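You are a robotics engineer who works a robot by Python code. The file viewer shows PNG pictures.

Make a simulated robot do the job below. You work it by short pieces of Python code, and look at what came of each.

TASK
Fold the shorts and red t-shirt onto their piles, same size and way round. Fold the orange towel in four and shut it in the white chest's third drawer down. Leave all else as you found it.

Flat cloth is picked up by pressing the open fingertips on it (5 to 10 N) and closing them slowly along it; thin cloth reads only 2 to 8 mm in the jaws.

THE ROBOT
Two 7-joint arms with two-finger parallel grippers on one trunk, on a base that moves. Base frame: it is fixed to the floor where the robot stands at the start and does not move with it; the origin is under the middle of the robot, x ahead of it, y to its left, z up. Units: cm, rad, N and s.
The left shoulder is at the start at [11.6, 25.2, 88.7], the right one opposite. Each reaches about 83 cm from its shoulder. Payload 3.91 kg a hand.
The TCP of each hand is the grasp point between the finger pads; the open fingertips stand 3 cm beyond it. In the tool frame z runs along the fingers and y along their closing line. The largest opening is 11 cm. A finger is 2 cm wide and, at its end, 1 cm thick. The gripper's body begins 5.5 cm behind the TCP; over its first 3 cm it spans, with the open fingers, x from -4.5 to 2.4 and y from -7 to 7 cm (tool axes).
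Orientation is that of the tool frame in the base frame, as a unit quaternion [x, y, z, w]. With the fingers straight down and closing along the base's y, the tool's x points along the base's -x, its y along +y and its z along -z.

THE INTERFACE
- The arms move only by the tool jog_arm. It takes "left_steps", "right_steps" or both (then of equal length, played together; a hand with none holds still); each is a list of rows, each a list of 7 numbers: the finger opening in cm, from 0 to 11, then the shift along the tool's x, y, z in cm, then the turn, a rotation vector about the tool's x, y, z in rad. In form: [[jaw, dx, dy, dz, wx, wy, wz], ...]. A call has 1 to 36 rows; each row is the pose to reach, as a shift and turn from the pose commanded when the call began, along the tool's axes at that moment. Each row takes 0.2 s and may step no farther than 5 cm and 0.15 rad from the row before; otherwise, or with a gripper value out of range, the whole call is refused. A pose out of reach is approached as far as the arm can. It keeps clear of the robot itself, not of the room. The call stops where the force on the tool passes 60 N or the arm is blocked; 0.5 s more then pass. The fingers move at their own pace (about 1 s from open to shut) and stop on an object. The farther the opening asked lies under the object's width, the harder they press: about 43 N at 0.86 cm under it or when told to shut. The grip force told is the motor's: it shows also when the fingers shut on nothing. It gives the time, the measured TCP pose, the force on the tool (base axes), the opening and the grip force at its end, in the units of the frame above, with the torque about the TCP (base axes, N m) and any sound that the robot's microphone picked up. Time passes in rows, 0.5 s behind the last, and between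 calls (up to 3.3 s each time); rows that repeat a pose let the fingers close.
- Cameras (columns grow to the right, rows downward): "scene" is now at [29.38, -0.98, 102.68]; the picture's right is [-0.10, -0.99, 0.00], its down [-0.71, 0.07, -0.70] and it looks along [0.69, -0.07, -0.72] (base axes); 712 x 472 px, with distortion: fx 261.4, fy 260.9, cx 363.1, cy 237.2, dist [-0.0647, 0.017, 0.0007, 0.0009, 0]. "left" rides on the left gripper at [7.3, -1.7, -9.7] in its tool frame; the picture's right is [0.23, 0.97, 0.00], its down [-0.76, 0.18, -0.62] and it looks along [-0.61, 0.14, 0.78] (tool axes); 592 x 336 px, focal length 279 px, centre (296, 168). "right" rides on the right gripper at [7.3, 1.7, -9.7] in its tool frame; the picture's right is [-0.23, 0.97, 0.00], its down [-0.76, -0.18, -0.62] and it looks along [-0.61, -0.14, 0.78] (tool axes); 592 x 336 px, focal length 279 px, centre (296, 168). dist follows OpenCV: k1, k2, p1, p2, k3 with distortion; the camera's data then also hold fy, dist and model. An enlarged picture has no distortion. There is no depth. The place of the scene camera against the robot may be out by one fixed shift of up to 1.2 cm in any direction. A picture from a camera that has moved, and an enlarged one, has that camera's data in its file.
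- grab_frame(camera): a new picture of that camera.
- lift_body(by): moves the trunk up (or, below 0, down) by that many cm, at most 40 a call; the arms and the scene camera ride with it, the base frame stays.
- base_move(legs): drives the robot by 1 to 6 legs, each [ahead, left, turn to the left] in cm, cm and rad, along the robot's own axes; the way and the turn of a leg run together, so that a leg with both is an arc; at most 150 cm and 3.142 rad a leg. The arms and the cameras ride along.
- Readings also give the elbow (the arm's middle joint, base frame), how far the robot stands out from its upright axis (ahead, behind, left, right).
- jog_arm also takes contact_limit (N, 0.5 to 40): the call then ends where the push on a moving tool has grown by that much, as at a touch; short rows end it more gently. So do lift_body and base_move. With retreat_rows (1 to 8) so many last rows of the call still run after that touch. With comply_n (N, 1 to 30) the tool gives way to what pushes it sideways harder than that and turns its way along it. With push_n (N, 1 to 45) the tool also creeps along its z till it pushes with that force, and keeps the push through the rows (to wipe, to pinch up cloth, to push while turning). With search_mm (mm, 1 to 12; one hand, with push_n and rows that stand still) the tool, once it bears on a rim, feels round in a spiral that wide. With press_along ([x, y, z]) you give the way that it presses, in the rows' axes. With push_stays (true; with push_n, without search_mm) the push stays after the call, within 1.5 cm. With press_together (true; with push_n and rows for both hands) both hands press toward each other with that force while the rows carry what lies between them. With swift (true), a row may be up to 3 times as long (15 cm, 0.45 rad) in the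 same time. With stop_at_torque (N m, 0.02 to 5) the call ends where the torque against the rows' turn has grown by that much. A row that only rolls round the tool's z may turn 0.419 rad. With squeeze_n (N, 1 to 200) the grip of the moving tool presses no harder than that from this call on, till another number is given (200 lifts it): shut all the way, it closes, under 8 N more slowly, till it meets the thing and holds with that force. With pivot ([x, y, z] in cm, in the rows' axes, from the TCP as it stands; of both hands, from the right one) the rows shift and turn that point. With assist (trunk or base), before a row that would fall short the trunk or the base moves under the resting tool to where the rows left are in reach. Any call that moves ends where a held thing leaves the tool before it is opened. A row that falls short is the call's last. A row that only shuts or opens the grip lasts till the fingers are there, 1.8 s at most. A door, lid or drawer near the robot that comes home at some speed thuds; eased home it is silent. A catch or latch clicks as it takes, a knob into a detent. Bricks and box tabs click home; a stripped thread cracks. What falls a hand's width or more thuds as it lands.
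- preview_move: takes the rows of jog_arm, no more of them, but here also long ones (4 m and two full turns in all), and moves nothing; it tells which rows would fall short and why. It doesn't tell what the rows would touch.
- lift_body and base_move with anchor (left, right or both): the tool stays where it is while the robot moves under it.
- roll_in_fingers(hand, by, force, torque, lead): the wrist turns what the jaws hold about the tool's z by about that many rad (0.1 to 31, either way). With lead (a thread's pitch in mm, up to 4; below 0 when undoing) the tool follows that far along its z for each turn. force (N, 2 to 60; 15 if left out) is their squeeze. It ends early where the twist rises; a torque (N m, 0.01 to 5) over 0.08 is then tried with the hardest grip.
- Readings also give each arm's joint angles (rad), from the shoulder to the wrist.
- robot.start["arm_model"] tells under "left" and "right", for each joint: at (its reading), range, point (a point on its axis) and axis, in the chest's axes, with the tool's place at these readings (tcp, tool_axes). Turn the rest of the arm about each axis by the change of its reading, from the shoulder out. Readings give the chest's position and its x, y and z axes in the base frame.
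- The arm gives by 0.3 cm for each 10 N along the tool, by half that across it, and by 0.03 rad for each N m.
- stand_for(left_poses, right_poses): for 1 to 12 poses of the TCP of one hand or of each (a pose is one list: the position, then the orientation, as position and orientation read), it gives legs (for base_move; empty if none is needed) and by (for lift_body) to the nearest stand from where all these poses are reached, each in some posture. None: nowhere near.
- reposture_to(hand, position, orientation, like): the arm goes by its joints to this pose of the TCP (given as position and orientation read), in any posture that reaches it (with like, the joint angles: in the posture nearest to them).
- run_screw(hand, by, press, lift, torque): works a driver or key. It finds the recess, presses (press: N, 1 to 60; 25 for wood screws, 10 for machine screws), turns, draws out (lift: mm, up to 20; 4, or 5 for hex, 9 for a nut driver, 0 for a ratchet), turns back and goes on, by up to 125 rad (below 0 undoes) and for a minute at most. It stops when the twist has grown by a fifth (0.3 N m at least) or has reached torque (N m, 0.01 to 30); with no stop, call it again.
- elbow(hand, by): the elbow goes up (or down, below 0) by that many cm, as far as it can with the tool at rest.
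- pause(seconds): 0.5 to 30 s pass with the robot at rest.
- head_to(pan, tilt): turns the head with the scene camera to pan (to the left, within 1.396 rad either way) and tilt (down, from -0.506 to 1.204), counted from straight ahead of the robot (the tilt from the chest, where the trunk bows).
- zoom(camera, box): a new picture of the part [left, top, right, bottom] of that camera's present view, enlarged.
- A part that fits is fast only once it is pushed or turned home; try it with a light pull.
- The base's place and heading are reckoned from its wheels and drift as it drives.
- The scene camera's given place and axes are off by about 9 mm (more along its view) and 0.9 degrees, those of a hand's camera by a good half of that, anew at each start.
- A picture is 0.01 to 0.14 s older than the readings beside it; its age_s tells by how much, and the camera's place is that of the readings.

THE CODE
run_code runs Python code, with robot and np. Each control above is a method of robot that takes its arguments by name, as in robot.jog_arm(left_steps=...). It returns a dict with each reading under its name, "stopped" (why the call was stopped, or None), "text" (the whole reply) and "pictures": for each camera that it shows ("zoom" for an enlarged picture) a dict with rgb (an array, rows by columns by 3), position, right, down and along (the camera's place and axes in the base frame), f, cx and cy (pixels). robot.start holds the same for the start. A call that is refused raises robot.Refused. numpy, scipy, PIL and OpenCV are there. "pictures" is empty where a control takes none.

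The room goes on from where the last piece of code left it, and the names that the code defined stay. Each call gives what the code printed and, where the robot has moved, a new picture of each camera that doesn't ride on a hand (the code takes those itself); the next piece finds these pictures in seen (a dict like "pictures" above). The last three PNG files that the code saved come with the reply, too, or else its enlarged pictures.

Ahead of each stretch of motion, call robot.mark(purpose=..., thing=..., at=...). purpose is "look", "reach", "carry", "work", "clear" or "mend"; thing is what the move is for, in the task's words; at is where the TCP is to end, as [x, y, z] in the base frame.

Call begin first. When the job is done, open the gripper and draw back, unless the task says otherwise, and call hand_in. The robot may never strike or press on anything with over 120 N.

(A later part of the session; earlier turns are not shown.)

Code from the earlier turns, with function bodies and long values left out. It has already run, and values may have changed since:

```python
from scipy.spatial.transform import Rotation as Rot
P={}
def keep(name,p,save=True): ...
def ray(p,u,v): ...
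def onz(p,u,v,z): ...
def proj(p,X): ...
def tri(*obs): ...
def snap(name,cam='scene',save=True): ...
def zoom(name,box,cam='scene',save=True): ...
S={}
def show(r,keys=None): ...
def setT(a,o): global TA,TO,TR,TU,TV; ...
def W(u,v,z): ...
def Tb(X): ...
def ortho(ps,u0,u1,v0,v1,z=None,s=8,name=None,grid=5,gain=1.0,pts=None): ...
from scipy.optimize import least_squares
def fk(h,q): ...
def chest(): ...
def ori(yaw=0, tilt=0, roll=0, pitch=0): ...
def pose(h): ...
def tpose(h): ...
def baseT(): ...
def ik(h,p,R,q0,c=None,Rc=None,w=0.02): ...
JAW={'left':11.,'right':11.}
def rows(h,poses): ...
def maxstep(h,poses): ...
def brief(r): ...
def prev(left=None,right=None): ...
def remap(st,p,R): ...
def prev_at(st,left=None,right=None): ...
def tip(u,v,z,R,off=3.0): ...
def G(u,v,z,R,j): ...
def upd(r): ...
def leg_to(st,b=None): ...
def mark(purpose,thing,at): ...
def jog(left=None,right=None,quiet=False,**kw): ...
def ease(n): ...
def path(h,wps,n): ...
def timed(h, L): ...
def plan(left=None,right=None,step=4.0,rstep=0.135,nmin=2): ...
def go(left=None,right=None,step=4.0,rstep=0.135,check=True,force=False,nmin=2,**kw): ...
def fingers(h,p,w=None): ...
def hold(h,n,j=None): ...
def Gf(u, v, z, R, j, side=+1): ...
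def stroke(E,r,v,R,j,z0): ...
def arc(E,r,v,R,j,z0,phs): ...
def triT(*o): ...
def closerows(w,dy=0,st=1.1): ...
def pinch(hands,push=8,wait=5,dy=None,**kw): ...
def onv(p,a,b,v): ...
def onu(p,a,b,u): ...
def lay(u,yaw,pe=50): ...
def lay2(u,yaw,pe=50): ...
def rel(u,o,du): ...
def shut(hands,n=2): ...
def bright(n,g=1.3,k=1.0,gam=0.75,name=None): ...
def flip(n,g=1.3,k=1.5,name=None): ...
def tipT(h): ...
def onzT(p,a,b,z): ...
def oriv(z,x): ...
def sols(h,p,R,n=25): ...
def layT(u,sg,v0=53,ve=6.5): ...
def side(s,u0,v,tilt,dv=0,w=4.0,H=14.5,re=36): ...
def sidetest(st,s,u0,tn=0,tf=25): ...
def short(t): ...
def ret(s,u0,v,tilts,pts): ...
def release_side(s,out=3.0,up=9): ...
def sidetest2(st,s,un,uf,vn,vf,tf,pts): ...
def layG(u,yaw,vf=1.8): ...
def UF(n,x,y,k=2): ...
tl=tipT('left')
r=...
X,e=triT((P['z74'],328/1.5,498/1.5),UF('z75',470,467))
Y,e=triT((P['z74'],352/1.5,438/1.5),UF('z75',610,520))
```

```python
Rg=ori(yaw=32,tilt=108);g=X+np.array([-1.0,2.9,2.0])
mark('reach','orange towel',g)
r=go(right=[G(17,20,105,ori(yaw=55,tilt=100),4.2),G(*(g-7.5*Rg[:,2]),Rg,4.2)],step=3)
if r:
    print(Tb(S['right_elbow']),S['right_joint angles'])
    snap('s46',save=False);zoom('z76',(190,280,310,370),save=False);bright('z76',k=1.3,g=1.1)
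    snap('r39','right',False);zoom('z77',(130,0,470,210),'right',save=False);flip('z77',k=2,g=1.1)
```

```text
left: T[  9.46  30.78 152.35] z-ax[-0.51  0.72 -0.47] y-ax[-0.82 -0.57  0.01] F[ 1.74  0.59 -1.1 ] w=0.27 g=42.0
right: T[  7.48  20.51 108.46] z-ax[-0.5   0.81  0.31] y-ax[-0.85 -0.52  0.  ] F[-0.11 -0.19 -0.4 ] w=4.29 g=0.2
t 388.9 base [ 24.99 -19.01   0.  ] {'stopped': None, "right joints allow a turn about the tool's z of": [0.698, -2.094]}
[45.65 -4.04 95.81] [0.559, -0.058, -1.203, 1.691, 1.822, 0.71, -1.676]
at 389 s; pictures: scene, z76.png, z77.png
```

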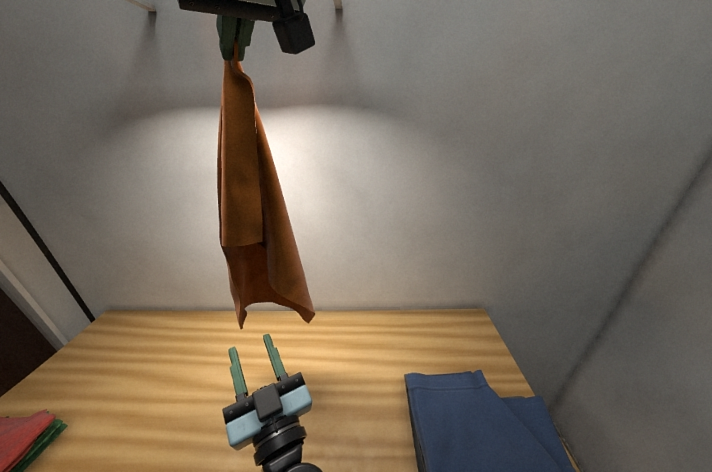

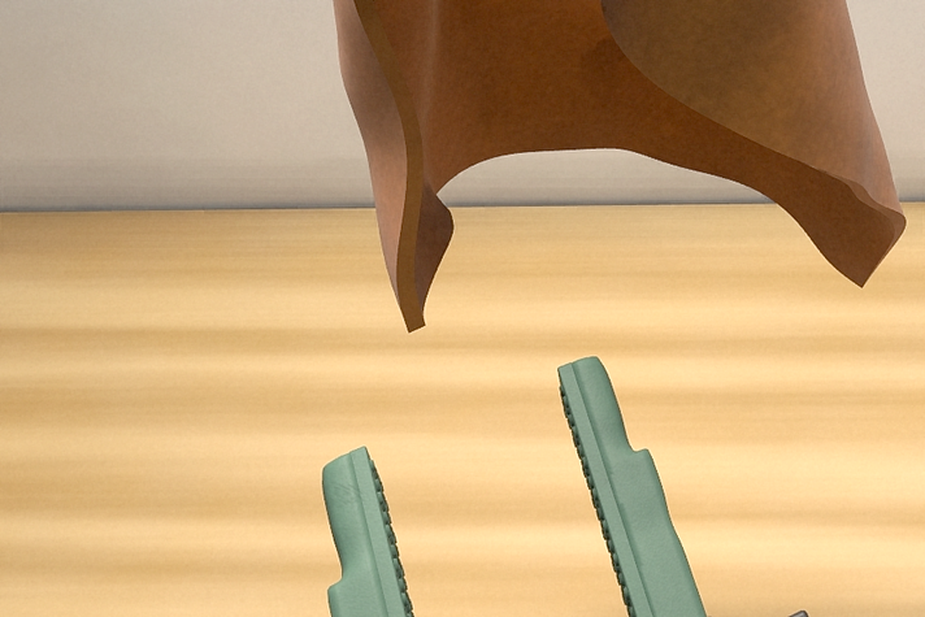

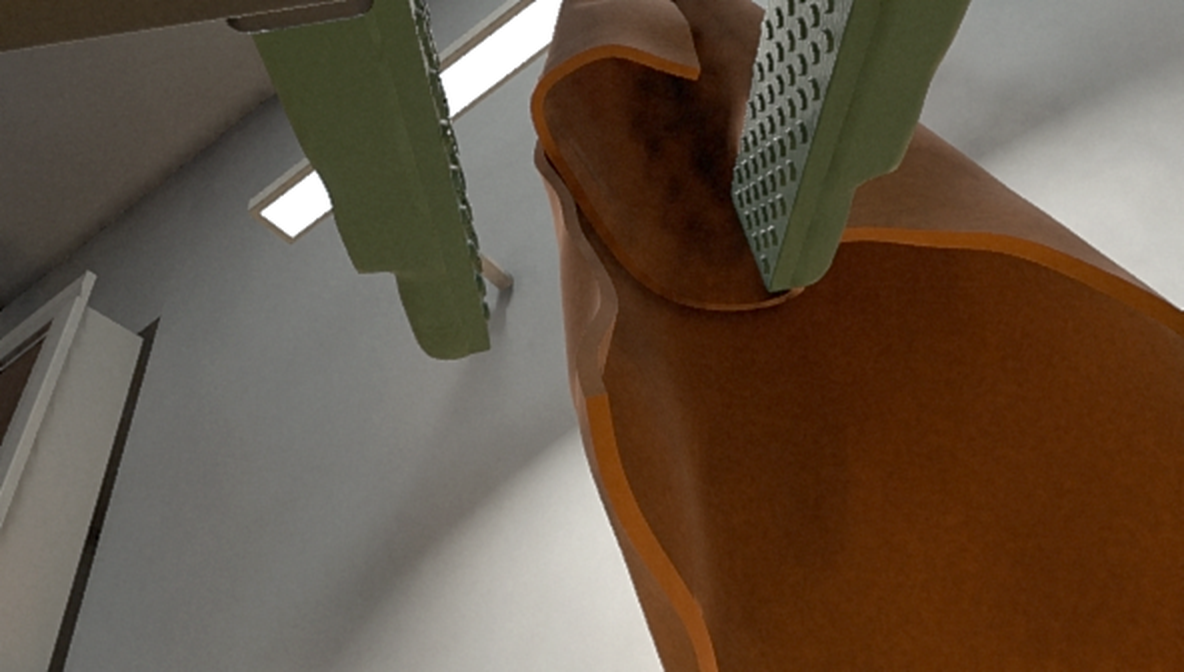

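```python
print(g, tipT('left'), tipT('right'), JAW)
snap('s','scene',True)
snap('r','right',False); flip('r')
```

```text
[  2.21  28.86 111.64] [  7.94  32.95 150.94] [  5.99  22.93 109.4 ] {'left': 0.0, 'right': 4.2}
at 389 s; pictures: s.png, r.png
```

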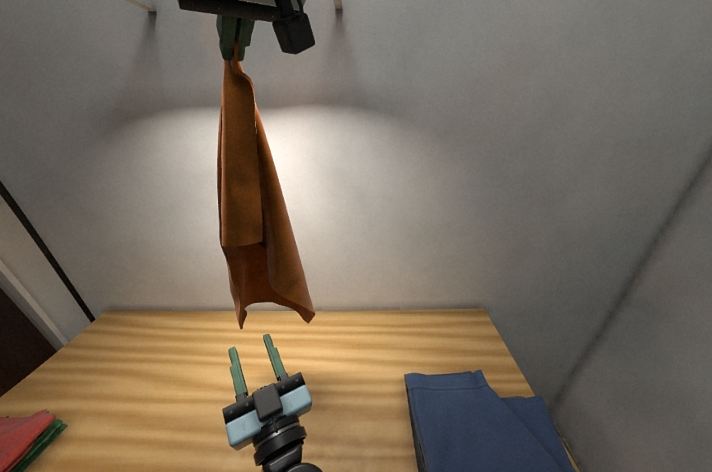

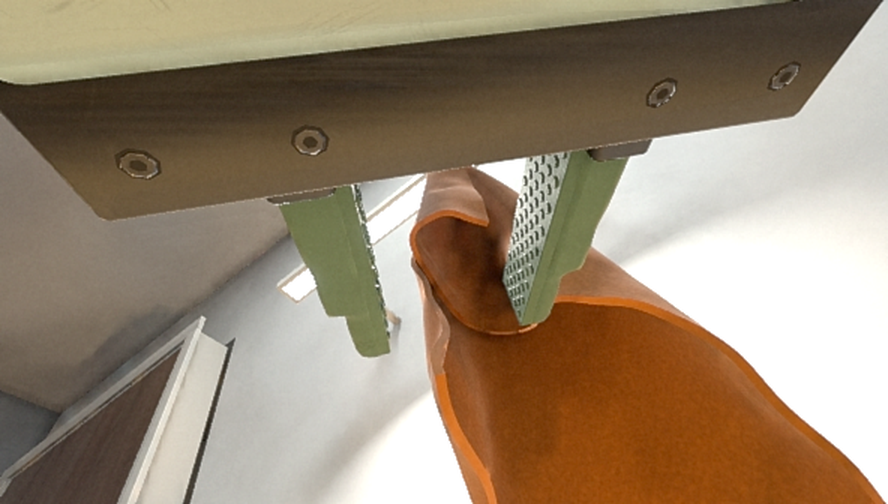

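```python
mark('reach','orange towel',g)
r=go(right=[G(*g,Rg,3.8)],step=2)
snap('r','right',False); flip('r',k=2)
zoom('z',[180,260,340,400])
```

```text
left: T[  9.51  30.78 152.38] z-ax[-0.51  0.72 -0.47] y-ax[-0.82 -0.57  0.01] F[ 1.62  0.3  -1.1 ] w=0.27 g=43.2
right: T[  3.74  26.37 110.75] z-ax[-0.51  0.8   0.3 ] y-ax[-0.85 -0.53 -0.  ] F[ 0.18 -0.31 -0.3 ] w=3.71 g=0.1
t 390.9 base [ 25.   -19.02   0.  ] {'stopped': None, "right joints allow a turn about the tool's z of": [0.0, -2.094]}
at 391 s; pictures: scene, r.png, z.png
```

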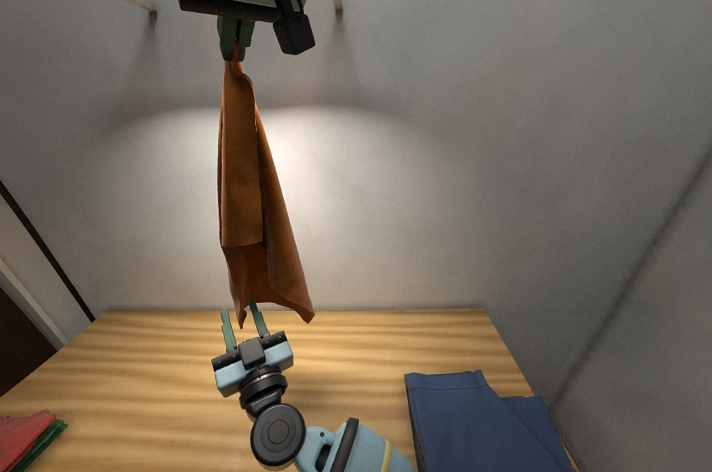

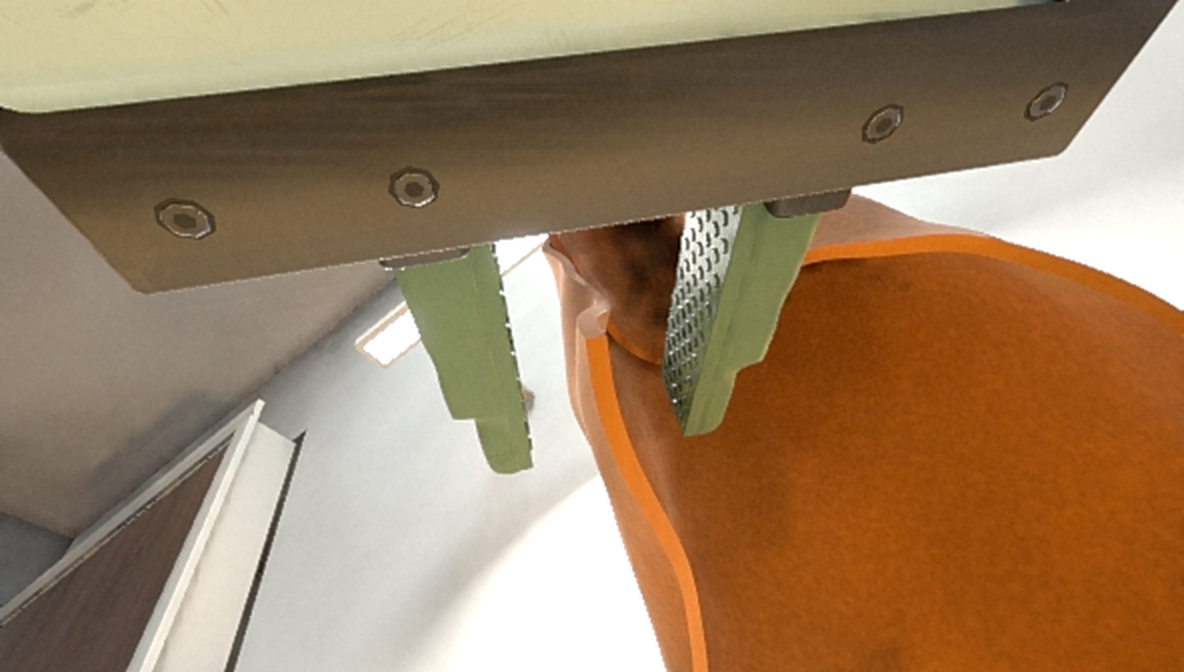

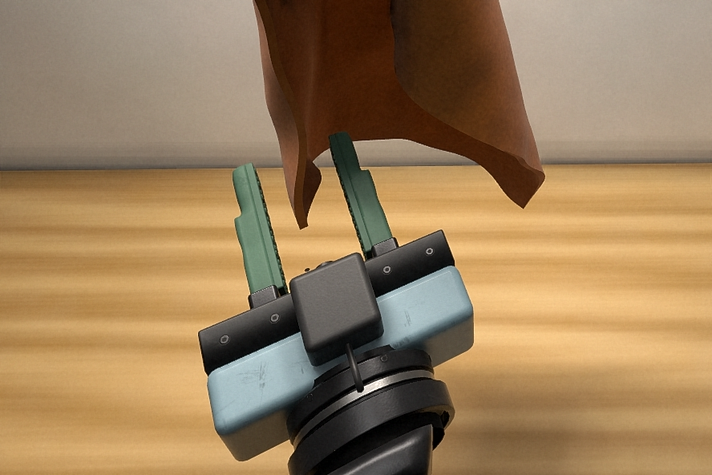

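```python
r=shut(['right'])
snap('r','right',False); flip('r',k=2)
zoom('z',[180,240,340,380])
print(S['right_joint_angles'] if 'right_joint_angles' in S else [k for k in S])
```

```text
left: T[  9.5   30.79 152.36] z-ax[-0.51  0.72 -0.47] y-ax[-0.82 -0.57  0.01] F[ 1.82  0.29 -0.9 ] w=0.27 g=43.0
right: T[  3.72  26.37 110.67] z-ax[-0.51  0.8   0.3 ] y-ax[-0.85 -0.53 -0.  ] F[ 0.09 -0.21 -0.2 ] w=0.27 g=43.3
t 392.4 base [ 25.   -19.02   0.  ] {'stopped': None, "right joints allow a turn about the tool's z of": [0.0, -2.094]}
['stopped', 'time_s', 'left_position', 'left_orientation', 'left_wrist_force', 'left_ft_torque', 'left_gripper_width', 'left_gripper_force', 'left_joint angles', 'left_elbow', 'right_position', 'right_orientation', 'right_wrist_force', 'right_ft_torque', 'right_gripper_width', 'right_gripper_force', 'right_joint angles', 'right_elbow', 'trunk travel left (down, up)', 'robot x, y, heading', 'stands out', 'chest position', 'chest axes', 'head pan, tilt', "left joints allow a turn about the tool's z of", "right joints allow a turn about the tool's z of", 'left_mean force', 'right_mean force', 'cut short']
at 392 s; pictures: scene, r.png, z.png
```

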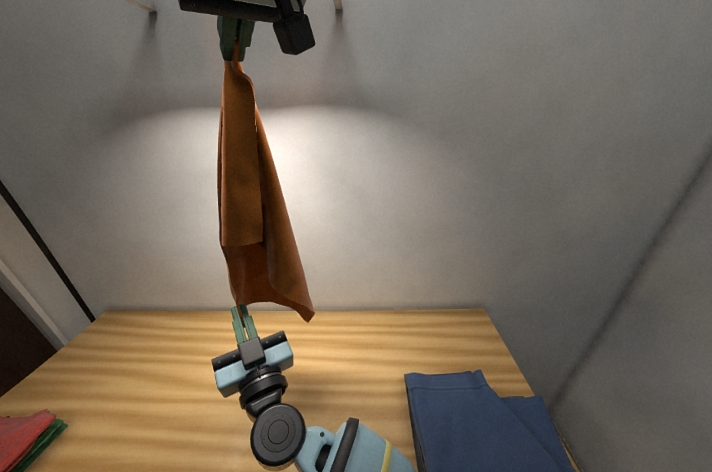

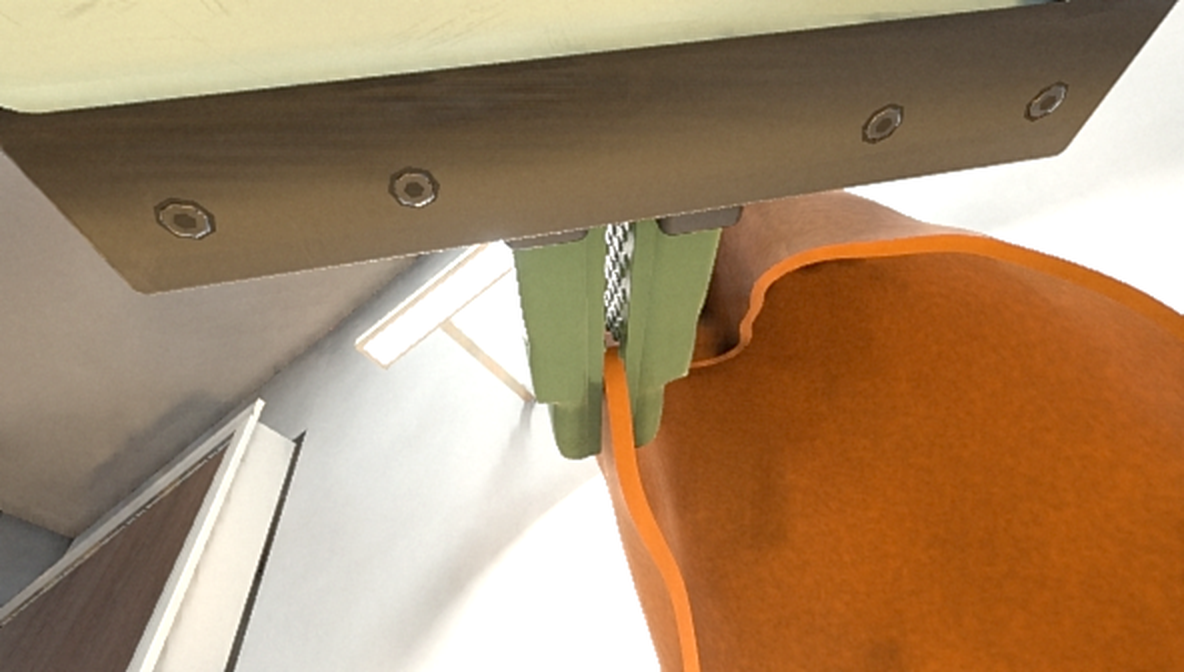

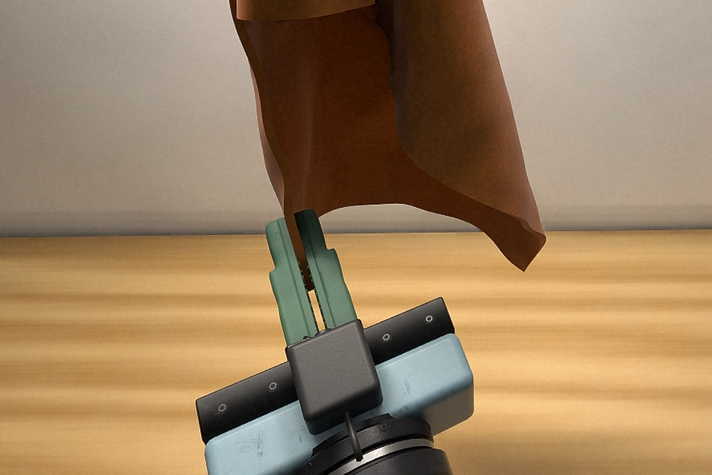

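```python
snap('l','left',False); flip('l',k=2)
zoom('z',[170,0,330,130])
from scipy.spatial.transform import Slerp
def spread(Lend,Rend,RL,RR,n=8,d1=None):
    L0,R0_=tipT('left'),tipT('right');A0,B0=tpose('left')[1],tpose('right')[1]
    Lend=np.array(Lend,float);Rend=np.array(Rend,float)
    M0=(L0+R0_)/2;M1=(Lend+Rend)/2;e0=R0_-L0;e1=Rend-Lend;n0,n1=np.linalg.norm(e0),np.linalg.norm(e1)
    om=np.arccos(e0@e1/n0/n1);Ls=[];Rs=[]
    for t in np.linspace(0,1,n+1)[1:]:
        e=(np.sin((1-t)*om)*e0/n0+np.sin(t*om)*e1/n1)/np.sin(om)*(n0+(n1-n0)*t-3*np.sin(np.pi*t));M=M0+(M1-M0)*t
        Ls.append(G(*(M-e/2),RL(t),0));Rs.append(G(*(M+e/2),RR(t),0))
    return Ls,Rs
for tl in (45,30):
    Ls,Rs=spread((-19,29,118),(22,29,118),lambda t:ori(yaw=35-125*t,tilt=62+(tl-62)*t),lambda t:ori(yaw=32+58*t,tilt=108+(tl-108)*t))
    out=plan(Ls,Rs,4,0.135,1)
    print(len(out['left']),short(prev(**out)['text']))
```

```text
21 every row is in reach
21 every row is in reach
at 392 s; pictures: scene, l.png, z.png
```

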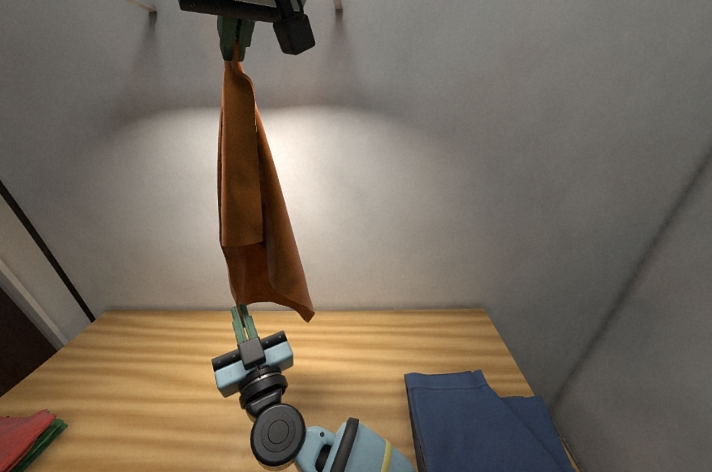

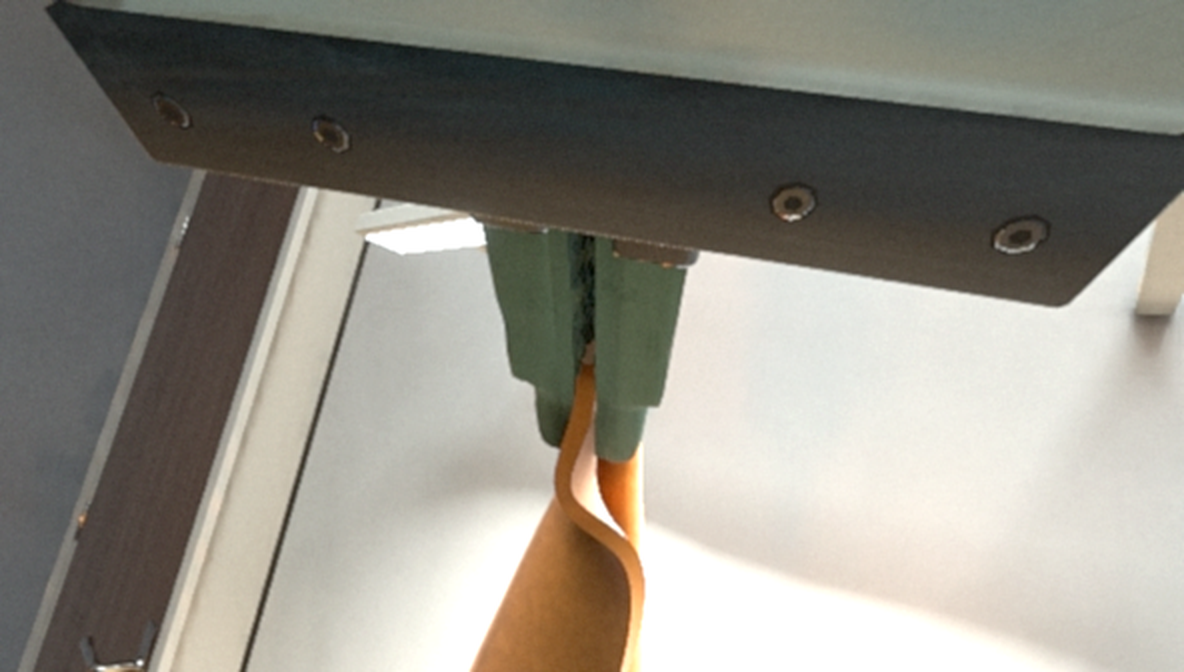

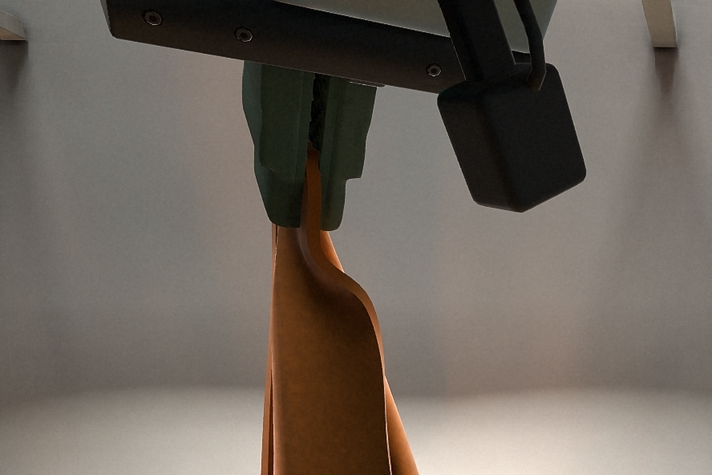

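```python
tl=35
Ls,Rs=spread((-19,29,116),(22,29,116),lambda t:ori(yaw=35-125*t,tilt=62+(tl-62)*t),lambda t:ori(yaw=32+58*t,tilt=108+(tl-108)*t))
mark('work','orange towel',(22,29,116))
r=go(left=Ls,right=Rs,step=3.5,rstep=0.12)
print(S['left_joint angles'],S['right_joint angles'],Tb(S['left_elbow']),Tb(S['right_elbow']))
```

```text
left: T[-20.74  28.93 118.41] z-ax[ 0.57  0.   -0.82] y-ax[-0.  1.  0.] F[ 1.55  0.81 -0.6 ] w=0.27 g=43.1
right: T[ 23.71  28.97 118.37] z-ax[-0.57 -0.   -0.82] y-ax[-0.   -1.    0.01] F[-1.91 -0.08 -0.7 ] w=0.27 g=43.0
t 397.8 base [ 25.   -19.02   0.  ] {'stopped': None, "left joints allow a turn about the tool's z of": [1.571, -4.538], "right joints allow a turn about the tool's z of": [4.014, -2.443]}
[1.866, 1.11, -1.543, 1.108, 2.178, -1.717, -1.468] [2.155, 0.356, -1.972, 1.513, 2.407, -0.878, -0.714] [-28.53  -1.33 128.51] [ 59.29  11.05 138.5 ]
at 398 s; pictures: scene
```

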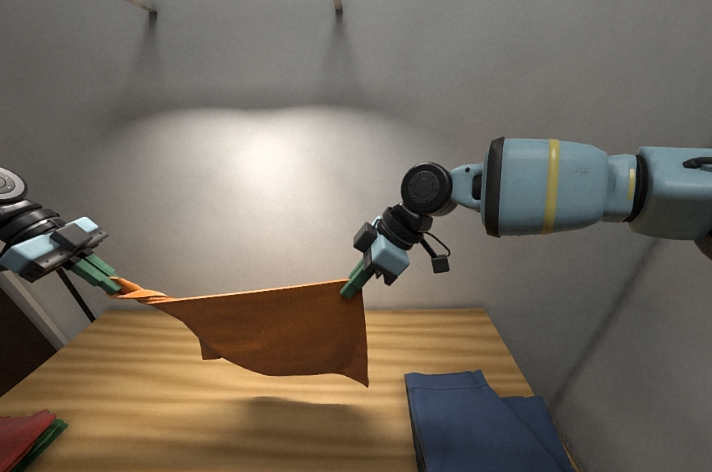

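```python
zoom('z',[90,250,240,370]); bright('z',1.8,1.6)
snap('l','left',False); flip('l',k=2)
snap('r','right',False); flip('r',k=2)
```

```text
at 399 s; pictures: z.png, l.png, r.png
```

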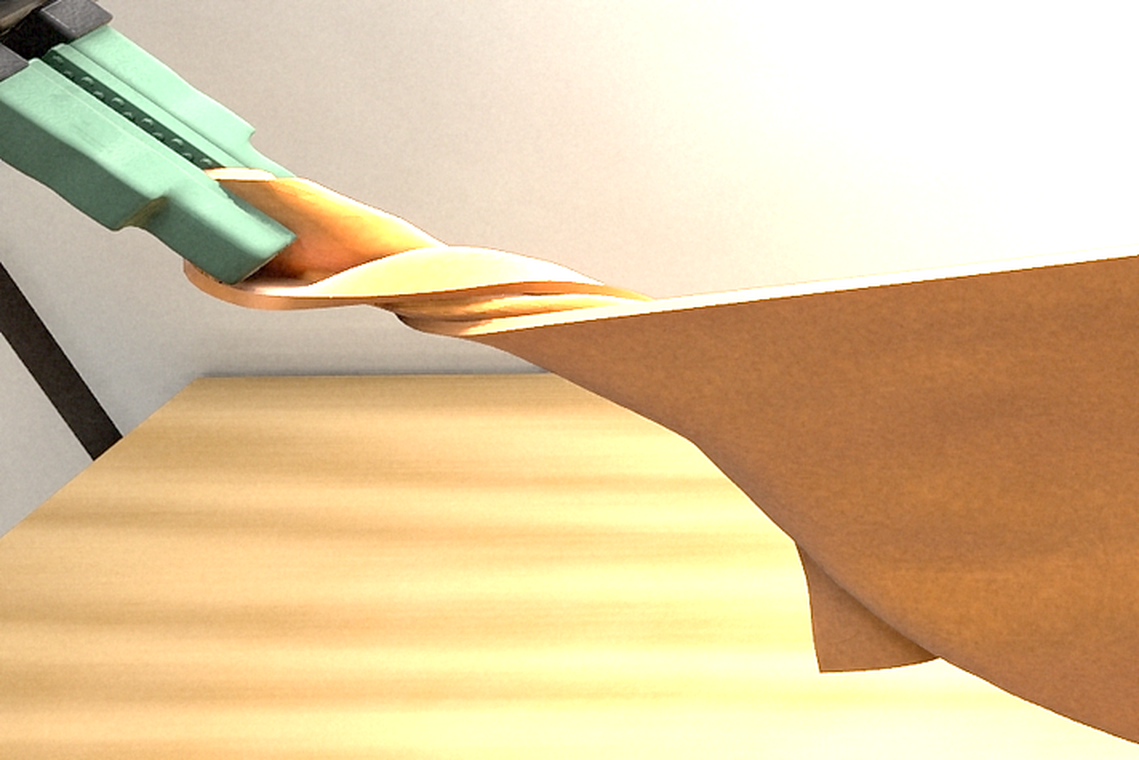

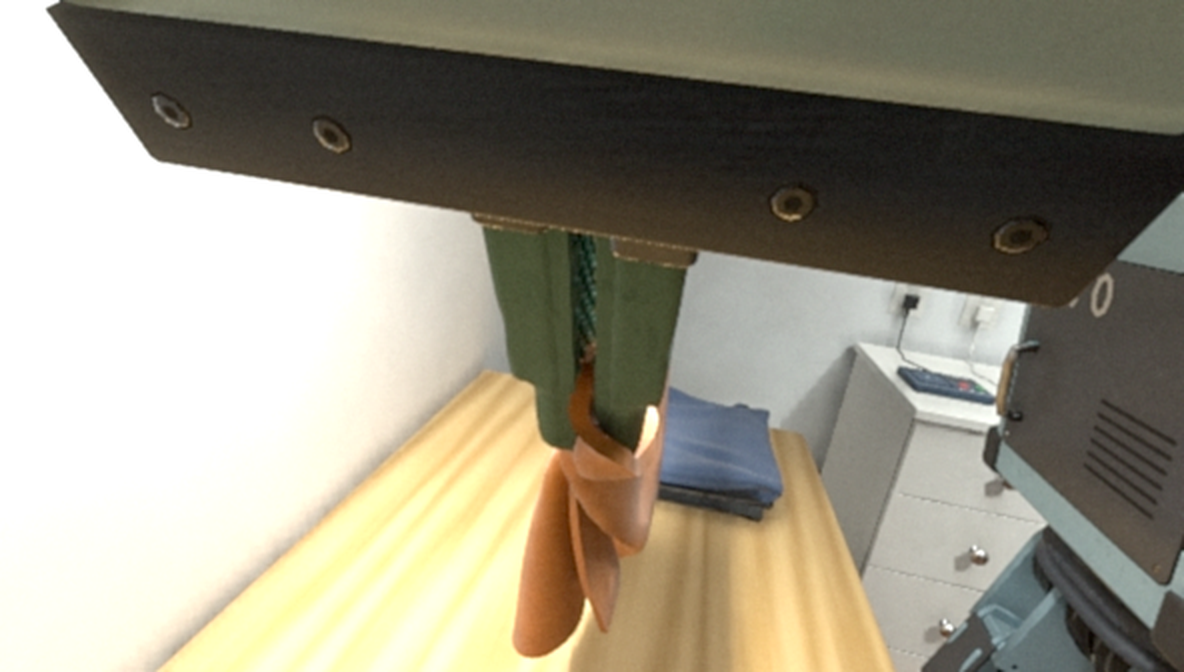

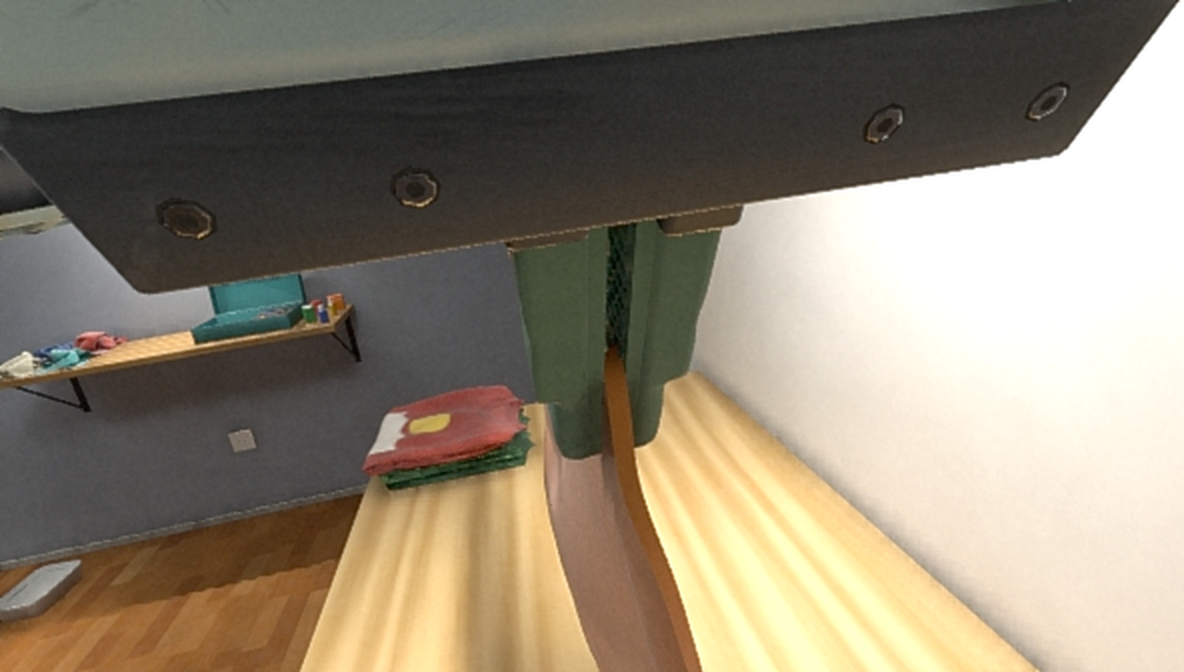

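```python
def oL(yaw,el=45,az=0):
    # left hand: fingers point to +u (turned az toward +v), el below level; yaw = roll state (-90 natural ... 180 camera on far side)
    d=np.radians
    return (Rot.from_rotvec([0,0,d(az)])*Rot.from_rotvec([0,-d(90-el),0])).as_matrix()@ori(yaw=yaw)
print(np.round(oL(-90,55)-ori(yaw=-90,tilt=35),3).max(), oL(180,45)[:,2], oL(180,45)[:,0])
def oR(pitch,tilt=25): return ori(yaw=90,tilt=tilt,pitch=pitch)
def untw(y1,az=0,end=(-20,24,112)):
    L0=tipT('left');Ls=[]
    for t in np.linspace(0,1,10)[1:]:
        p=L0+(np.array(end)-L0)*t+np.array([2.0,0,0])*np.sin(np.pi*t)
        Ls.append(G(*p,oL(-90+(y1+90)*t,55-10*t-12*np.sin(np.pi*t),az*t),0))
    return Ls
for y1,az in[(160,0),(170,0),(180,0),(180,15),(190,0)]:
    Ls=untw(y1,az,(-19,22,114))
    print(y1,az,short(prev(left=Ls)['text']))
    Ls2=Ls+[G(-22,15,108,oL(y1,45,az),0),G(-22,23,100,oL(y1,45,az),0),G(-22,31,92,oL(y1,45,az),0),G(-22,24,87,oL(y1,45,az),0),G(-22,17,80.5,oL(y1,45,az),0)]
    print('   full',short(prev(left=Ls2)['text']))
Rs=[G(22,15,108,oR(0),0),G(22,23,100,oR(0),0),G(22,31,92,oR(0),0),G(22,24,87,oR(25),0),G(22,17,80.5,oR(45),0)]
print('right',short(prev(right=Rs)['text']))
```

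```text
0.0 [ 0.71  0.   -0.71] [0. 1. 0.]
160 0 left hand would fall short: row 7, 8, 9 (row 7: joint 6, 7 at its end (1 is at the shoulder); short by 0.3 cm and 1.065 rad)
   full left hand would fall short: row 7, 8, 9, 10, 11, 12, 13, 14 (row 7: joint 6, 7 at its end (1 is at the shoulder); short by 0.3 cm and 1.065 rad)
170 0 left hand would fall short: row 7, 8, 9 (row 7: joint 6, 7 at its end (1 is at the shoulder); short by 0.2 cm and 0.942 rad)
   full left hand would fall short: row 7, 8, 9, 10, 11, 12, 13, 14 (row 7: joint 6, 7 at its end (1 is at the shoulder); short by 0.2 cm and 0.942 rad)
180 0 left hand would fall short: row 7, 8, 9 (row 7: joint 6, 7 at its end (1 is at the shoulder); short by 0.2 cm and 0.803 rad)
   full left hand would fall short: row 7, 8, 9, 11, 12, 13, 14 (row 7: joint 6, 7 at its end (1 is at the shoulder); short by 0.2 cm and 0.803 rad)
180 15 left hand would fall short: row 6, 7, 8 (row 6: joint 6, 7 at its end (1 is at the shoulder); short by 0.2 cm and 1.152 rad)
   full left hand would fall short: row 6, 7, 8, 12, 13, 14 (row 6: joint 6, 7 at its end (1 is at the shoulder); short by 0.2 cm and 1.152 rad)
190 0 left hand would fall short: row 6, 7, 8, 9 (row 6: joint 6, 7 at its end (1 is at the shoulder); short by 0.3 cm and 1.187 rad)
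   full left hand would fall short: row 6, 7, 8, 9, 12, 13, 14 (row 6: joint 6, 7 at its end (1 is at the shoulder); short by 0.3 cm and 1.187 rad)
right every row is in reach
at 399 s; pictures: scene
```

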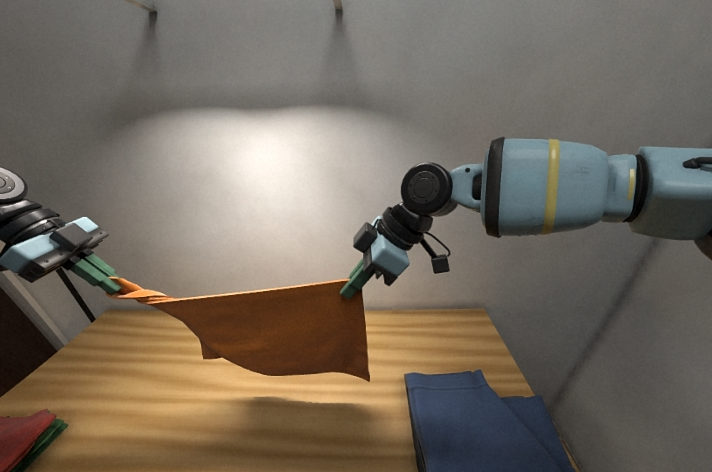

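```python
_rows=rows
def rows(h,L):
    out=np.array(_rows(h,L),float);p=np.zeros(3)
    for i in range(len(out)):
        w=out[i,4:];n=np.linalg.norm(w)
        if n>1e-6:
            alt=w*(1-2*np.pi/n)
            if np.linalg.norm(alt-p)<np.linalg.norm(w-p):out[i,4:]=alt
        p=out[i,4:].copy()
    return out.tolist()
for y1,az in[(160,0),(170,0),(180,0),(180,15),(190,0)]:
    Ls=untw(y1,az,(-19,22,114))
    print(y1,az,short(prev(left=Ls)['text']))
    Ls2=Ls+[G(-22,15,108,oL(y1,45,az),0),G(-22,23,100,oL(y1,45,az),0),G(-22,31,92,oL(y1,45,az),0),G(-22,24,87,oL(y1,45,az),0),G(-22,17,80.5,oL(y1,45,az),0)]
    print('   full',short(prev(left=Ls2)['text']))
print(np.round(rows('left',Ls),2))
```

```text
160 0 every row is in reach
   full left hand would fall short: row 12 (row 12: the arm is stretched; short by 0.5 cm and 0.0 rad)
170 0 every row is in reach
   full left hand would fall short: row 12 (row 12: the arm is stretched; short by 0.5 cm and 0.0 rad)
180 0 every row is in reach
   full left hand would fall short: row 10, 12 (row 10: joint 3, 7 at its end (1 is at the shoulder); short by 8.4 cm and 0.017 rad)
180 15 left hand would fall short: row 9 (row 9: joint 3, 7 at its end (1 is at the shoulder); short by 0.6 cm and 0.314 rad)
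   full left hand would fall short: row 9, 10, 11 (row 9: joint 3, 7 at its end (1 is at the shoulder); short by 0.6 cm and 0.314 rad)
190 0 left hand would fall short: row 9 (row 9: joint 3, 7 at its end (1 is at the shoulder); short by 0.4 cm and 0.175 rad)
   full left hand would fall short: row 9, 10, 11, 12 (row 9: joint 3, 7 at its end (1 is at the shoulder); short by 0.4 cm and 0.175 rad)
[[ 0.   -0.17 -0.76  0.58  0.03 -0.09 -0.54]
 [ 0.   -0.29 -1.54  1.13  0.1  -0.15 -1.08]
 [ 0.   -0.33 -2.31  1.61  0.2  -0.18 -1.62]
 [ 0.   -0.28 -3.08  1.95  0.31 -0.16 -2.15]
 [ 0.   -0.1  -3.85  2.14  0.41 -0.08 -2.69]
 [ 0.    0.21 -4.62  2.18  0.48  0.03 -3.22]
 [ 0.    0.62 -5.4   2.08  0.51  0.18 -3.76]
 [ 0.    1.11 -6.16  1.87  0.48  0.34 -4.29]
 [ 0.    1.64 -6.93  1.62  0.41  0.51 -4.83]]
at 399 s; pictures: scene
```

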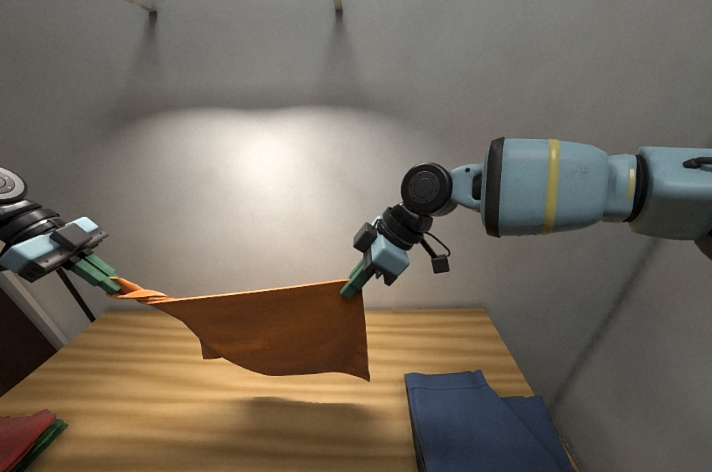

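```python
q0=np.array(S['left_joint angles']);c0,Rc0=chest()
def family(h,p,R,qs,c=None,Rc=None):
    if c is None:c,Rc=chest()
    pc=Rc.T@(W(*p)-c);Rt=Rc.T@(TR@R);out=[];q=np.array(qs,float)
    for q3 in [-1.5,-1.8,-2.1,-2.4,None,-1.2,-0.9,-0.6,-0.3,0]:
        if q3 is None:q=np.array(qs,float);continue
        def f(x):
            a,b,_=fk(h,x);return np.r_[a-pc,30*Rot.from_matrix(b@Rt.T).as_rotvec(),30*(x[2]-q3)]
        s=least_squares(f,q,max_nfev=60);q=s.x
        out.append((q3,np.round(q,2),round(float(np.linalg.norm(s.fun)),2)))
    return sorted(out,key=lambda o:o[0])
for nm,pt,az in [('hi',(-19,22,114),0),('end',(-22,17,80.5),0),('end az20',(-22,17,80.5),20),('end u+15',(-7,17,80.5),0)]:
    R=oL(180,45,az);p=G(*pt,R,0)[0];qs=q0.copy();qs[6]=3.2
    print(nm)
    for o in family('left',p,R,qs):print('  ',o)
```

```text
hi
   (-2.4, array([ 2.43,  1.29, -2.4 ,  1.37,  2.57, -1.52,  3.08]), 0.0)
   (-2.1, array([ 2.22,  1.33, -2.1 ,  1.37,  2.48, -1.56,  3.14]), 0.0)
   (-1.8, array([ 1.99,  1.35, -1.8 ,  1.37,  2.41, -1.6 ,  3.19]), 0.0)
   (-1.5, array([ 1.75,  1.36, -1.5 ,  1.37,  2.34, -1.64,  3.23]), 0.0)
   (-1.2, array([ 1.51,  1.35, -1.2 ,  1.37,  2.28, -1.68,  3.26]), 0.0)
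   (-0.9, array([ 1.29,  1.31, -0.9 ,  1.37,  2.21, -1.73,  3.31]), 0.0)
   (-0.6, array([ 1.09,  1.25, -0.6 ,  1.37,  2.12, -1.81,  3.36]), 0.0)
   (-0.3, array([ 0.94,  1.14, -0.3 ,  1.37,  1.98, -1.93,  3.42]), 0.0)
   (0, array([ 0.88,  0.95,  0.  ,  1.37,  1.78, -2.12,  3.49]), 0.0)
end
   (-2.4, array([ 1.45,  1.05, -2.4 ,  0.96,  3.05, -1.17,  2.26]), 0.0)
   (-2.1, array([ 1.31,  1.11, -2.1 ,  0.96,  2.84, -1.19,  2.36]), 0.0)
   (-1.8, array([ 1.15,  1.13, -1.8 ,  0.96,  2.66, -1.22,  2.44]), 0.0)
   (-1.5, array([ 0.97,  1.14, -1.5 ,  0.96,  2.49, -1.26,  2.51]), 0.0)
   (-1.2, array([ 0.81,  1.12, -1.2 ,  0.96,  2.33, -1.31,  2.57]), 0.0)
   (-0.9, array([ 0.65,  1.08, -0.9 ,  0.96,  2.16, -1.38,  2.62]), 0.0)
   (-0.6, array([ 0.52,  1.01, -0.6 ,  0.96,  1.97, -1.47,  2.67]), 0.0)
   (-0.3, array([ 0.44,  0.91, -0.3 ,  0.96,  1.74, -1.59,  2.71]), 0.0)
   (0, array([ 0.41,  0.78,  0.  ,  0.96,  1.47, -1.73,  2.71]), 0.0)
end az20
   (-2.4, array([ 1.5 ,  1.22, -2.4 ,  1.22,  3.14, -0.86,  2.39]), 0.0)
   (-2.1, array([ 1.31,  1.27, -2.1 ,  1.22,  2.96, -0.87,  2.5 ]), 0.0)
   (-1.8, array([ 1.1 ,  1.29, -1.8 ,  1.22,  2.8 , -0.89,  2.59]), 0.0)
   (-1.5, array([ 0.88,  1.29, -1.5 ,  1.22,  2.67, -0.92,  2.67]), 0.0)
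   (-1.2, array([ 0.67,  1.28, -1.2 ,  1.22,  2.54, -0.95,  2.74]), 0.0)
   (-0.9, array([ 0.47,  1.25, -0.9 ,  1.22,  2.39, -1.  ,  2.81]), 0.0)
   (-0.6, array([ 0.29,  1.18, -0.6 ,  1.22,  2.22, -1.07,  2.89]), 0.0)
   (-0.3, array([ 0.17,  1.07, -0.3 ,  1.22,  2.01, -1.18,  2.96]), 0.0)
   (0, array([ 0.12,  0.9 , -0.  ,  1.22,  1.74, -1.36,  3.02]), 0.0)
end u+15
   (-2.4, array([ 1.57,  1.04, -2.4 ,  1.47,  2.91, -0.71,  2.5 ]), 0.0)
   (-2.1, array([ 1.39,  1.11, -2.1 ,  1.47,  2.66, -0.76,  2.67]), 0.0)
   (-1.8, array([ 1.18,  1.15, -1.8 ,  1.47,  2.47, -0.81,  2.79]), 0.0)
   (-1.5, array([ 0.96,  1.16, -1.5 ,  1.47,  2.31, -0.88,  2.88]), 0.0)
   (-1.2, array([ 0.75,  1.14, -1.2 ,  1.47,  2.16, -0.95,  2.96]), 0.0)
   (-0.9, array([ 0.55,  1.08, -0.9 ,  1.47,  2.01, -1.05,  3.02]), 0.0)
   (-0.6, array([ 0.38,  0.99, -0.6 ,  1.47,  1.85, -1.18,  3.08]), 0.0)
   (-0.3, array([ 0.26,  0.83, -0.3 ,  1.47,  1.65, -1.36,  3.11]), 0.0)
   (0, array([ 0.21,  0.61, -0.  ,  1.47,  1.39, -1.61,  3.1 ]), 0.0)
at 399 s; pictures: none, as the robot has not moved
```

```python
Ls=untw(160,0,(-19.5,20,112))
R0t=tipT('right')
Rs=[G(*(R0t+(np.array((22,20,112))-R0t)*t),oR(0,35-10*t),0) for t in np.linspace(0,1,10)[1:]]
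out=plan(Ls,Rs,4,0.14,2);print(len(out['left']))
mark('mend','orange towel',(-19.5,20,112))
r=go(left=Ls,right=Rs,step=4,rstep=0.14)
print(S['left_joint angles'],S['right_joint angles'])
```

```text
40
left: T[-21.7   19.92 114.05] z-ax[ 0.71 -0.   -0.71] y-ax[ 0.66 -0.34  0.67] F[ 0.02  0.3  -0.8 ] w=0.27 g=42.9
right: T[ 23.19  19.98 114.69] z-ax[-0.42  0.   -0.91] y-ax[-0. -1. -0.] F[-0.39  0.22 -0.5 ] w=0.27 g=43.2
t 408.7 base [ 24.99 -19.01   0.  ] {'stopped': None, "left joints allow a turn about the tool's z of": [5.76, -0.175], "right joints allow a turn about the tool's z of": [3.84, -2.793]}
[2.061, 1.412, -1.939, 1.433, 2.416, -1.56, 2.793] [2.323, 0.298, -2.114, 1.847, 2.281, -0.733, -0.41]
at 409 s; pictures: scene
```

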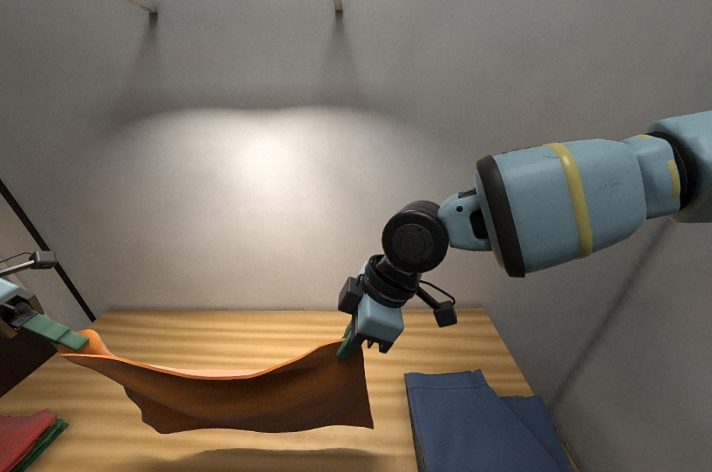

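```python
mark('look','orange towel',tipT('right'))
upd(robot.head_to(pan=0.5,tilt=0.8))
snap('s','scene',False); bright('s',1.5,1.8)
snap('l','left',False); flip('l',k=2)
snap('r','right',False); flip('r',k=2)
```

```text
at 411 s; pictures: scene, s.png, l.png, r.png
```

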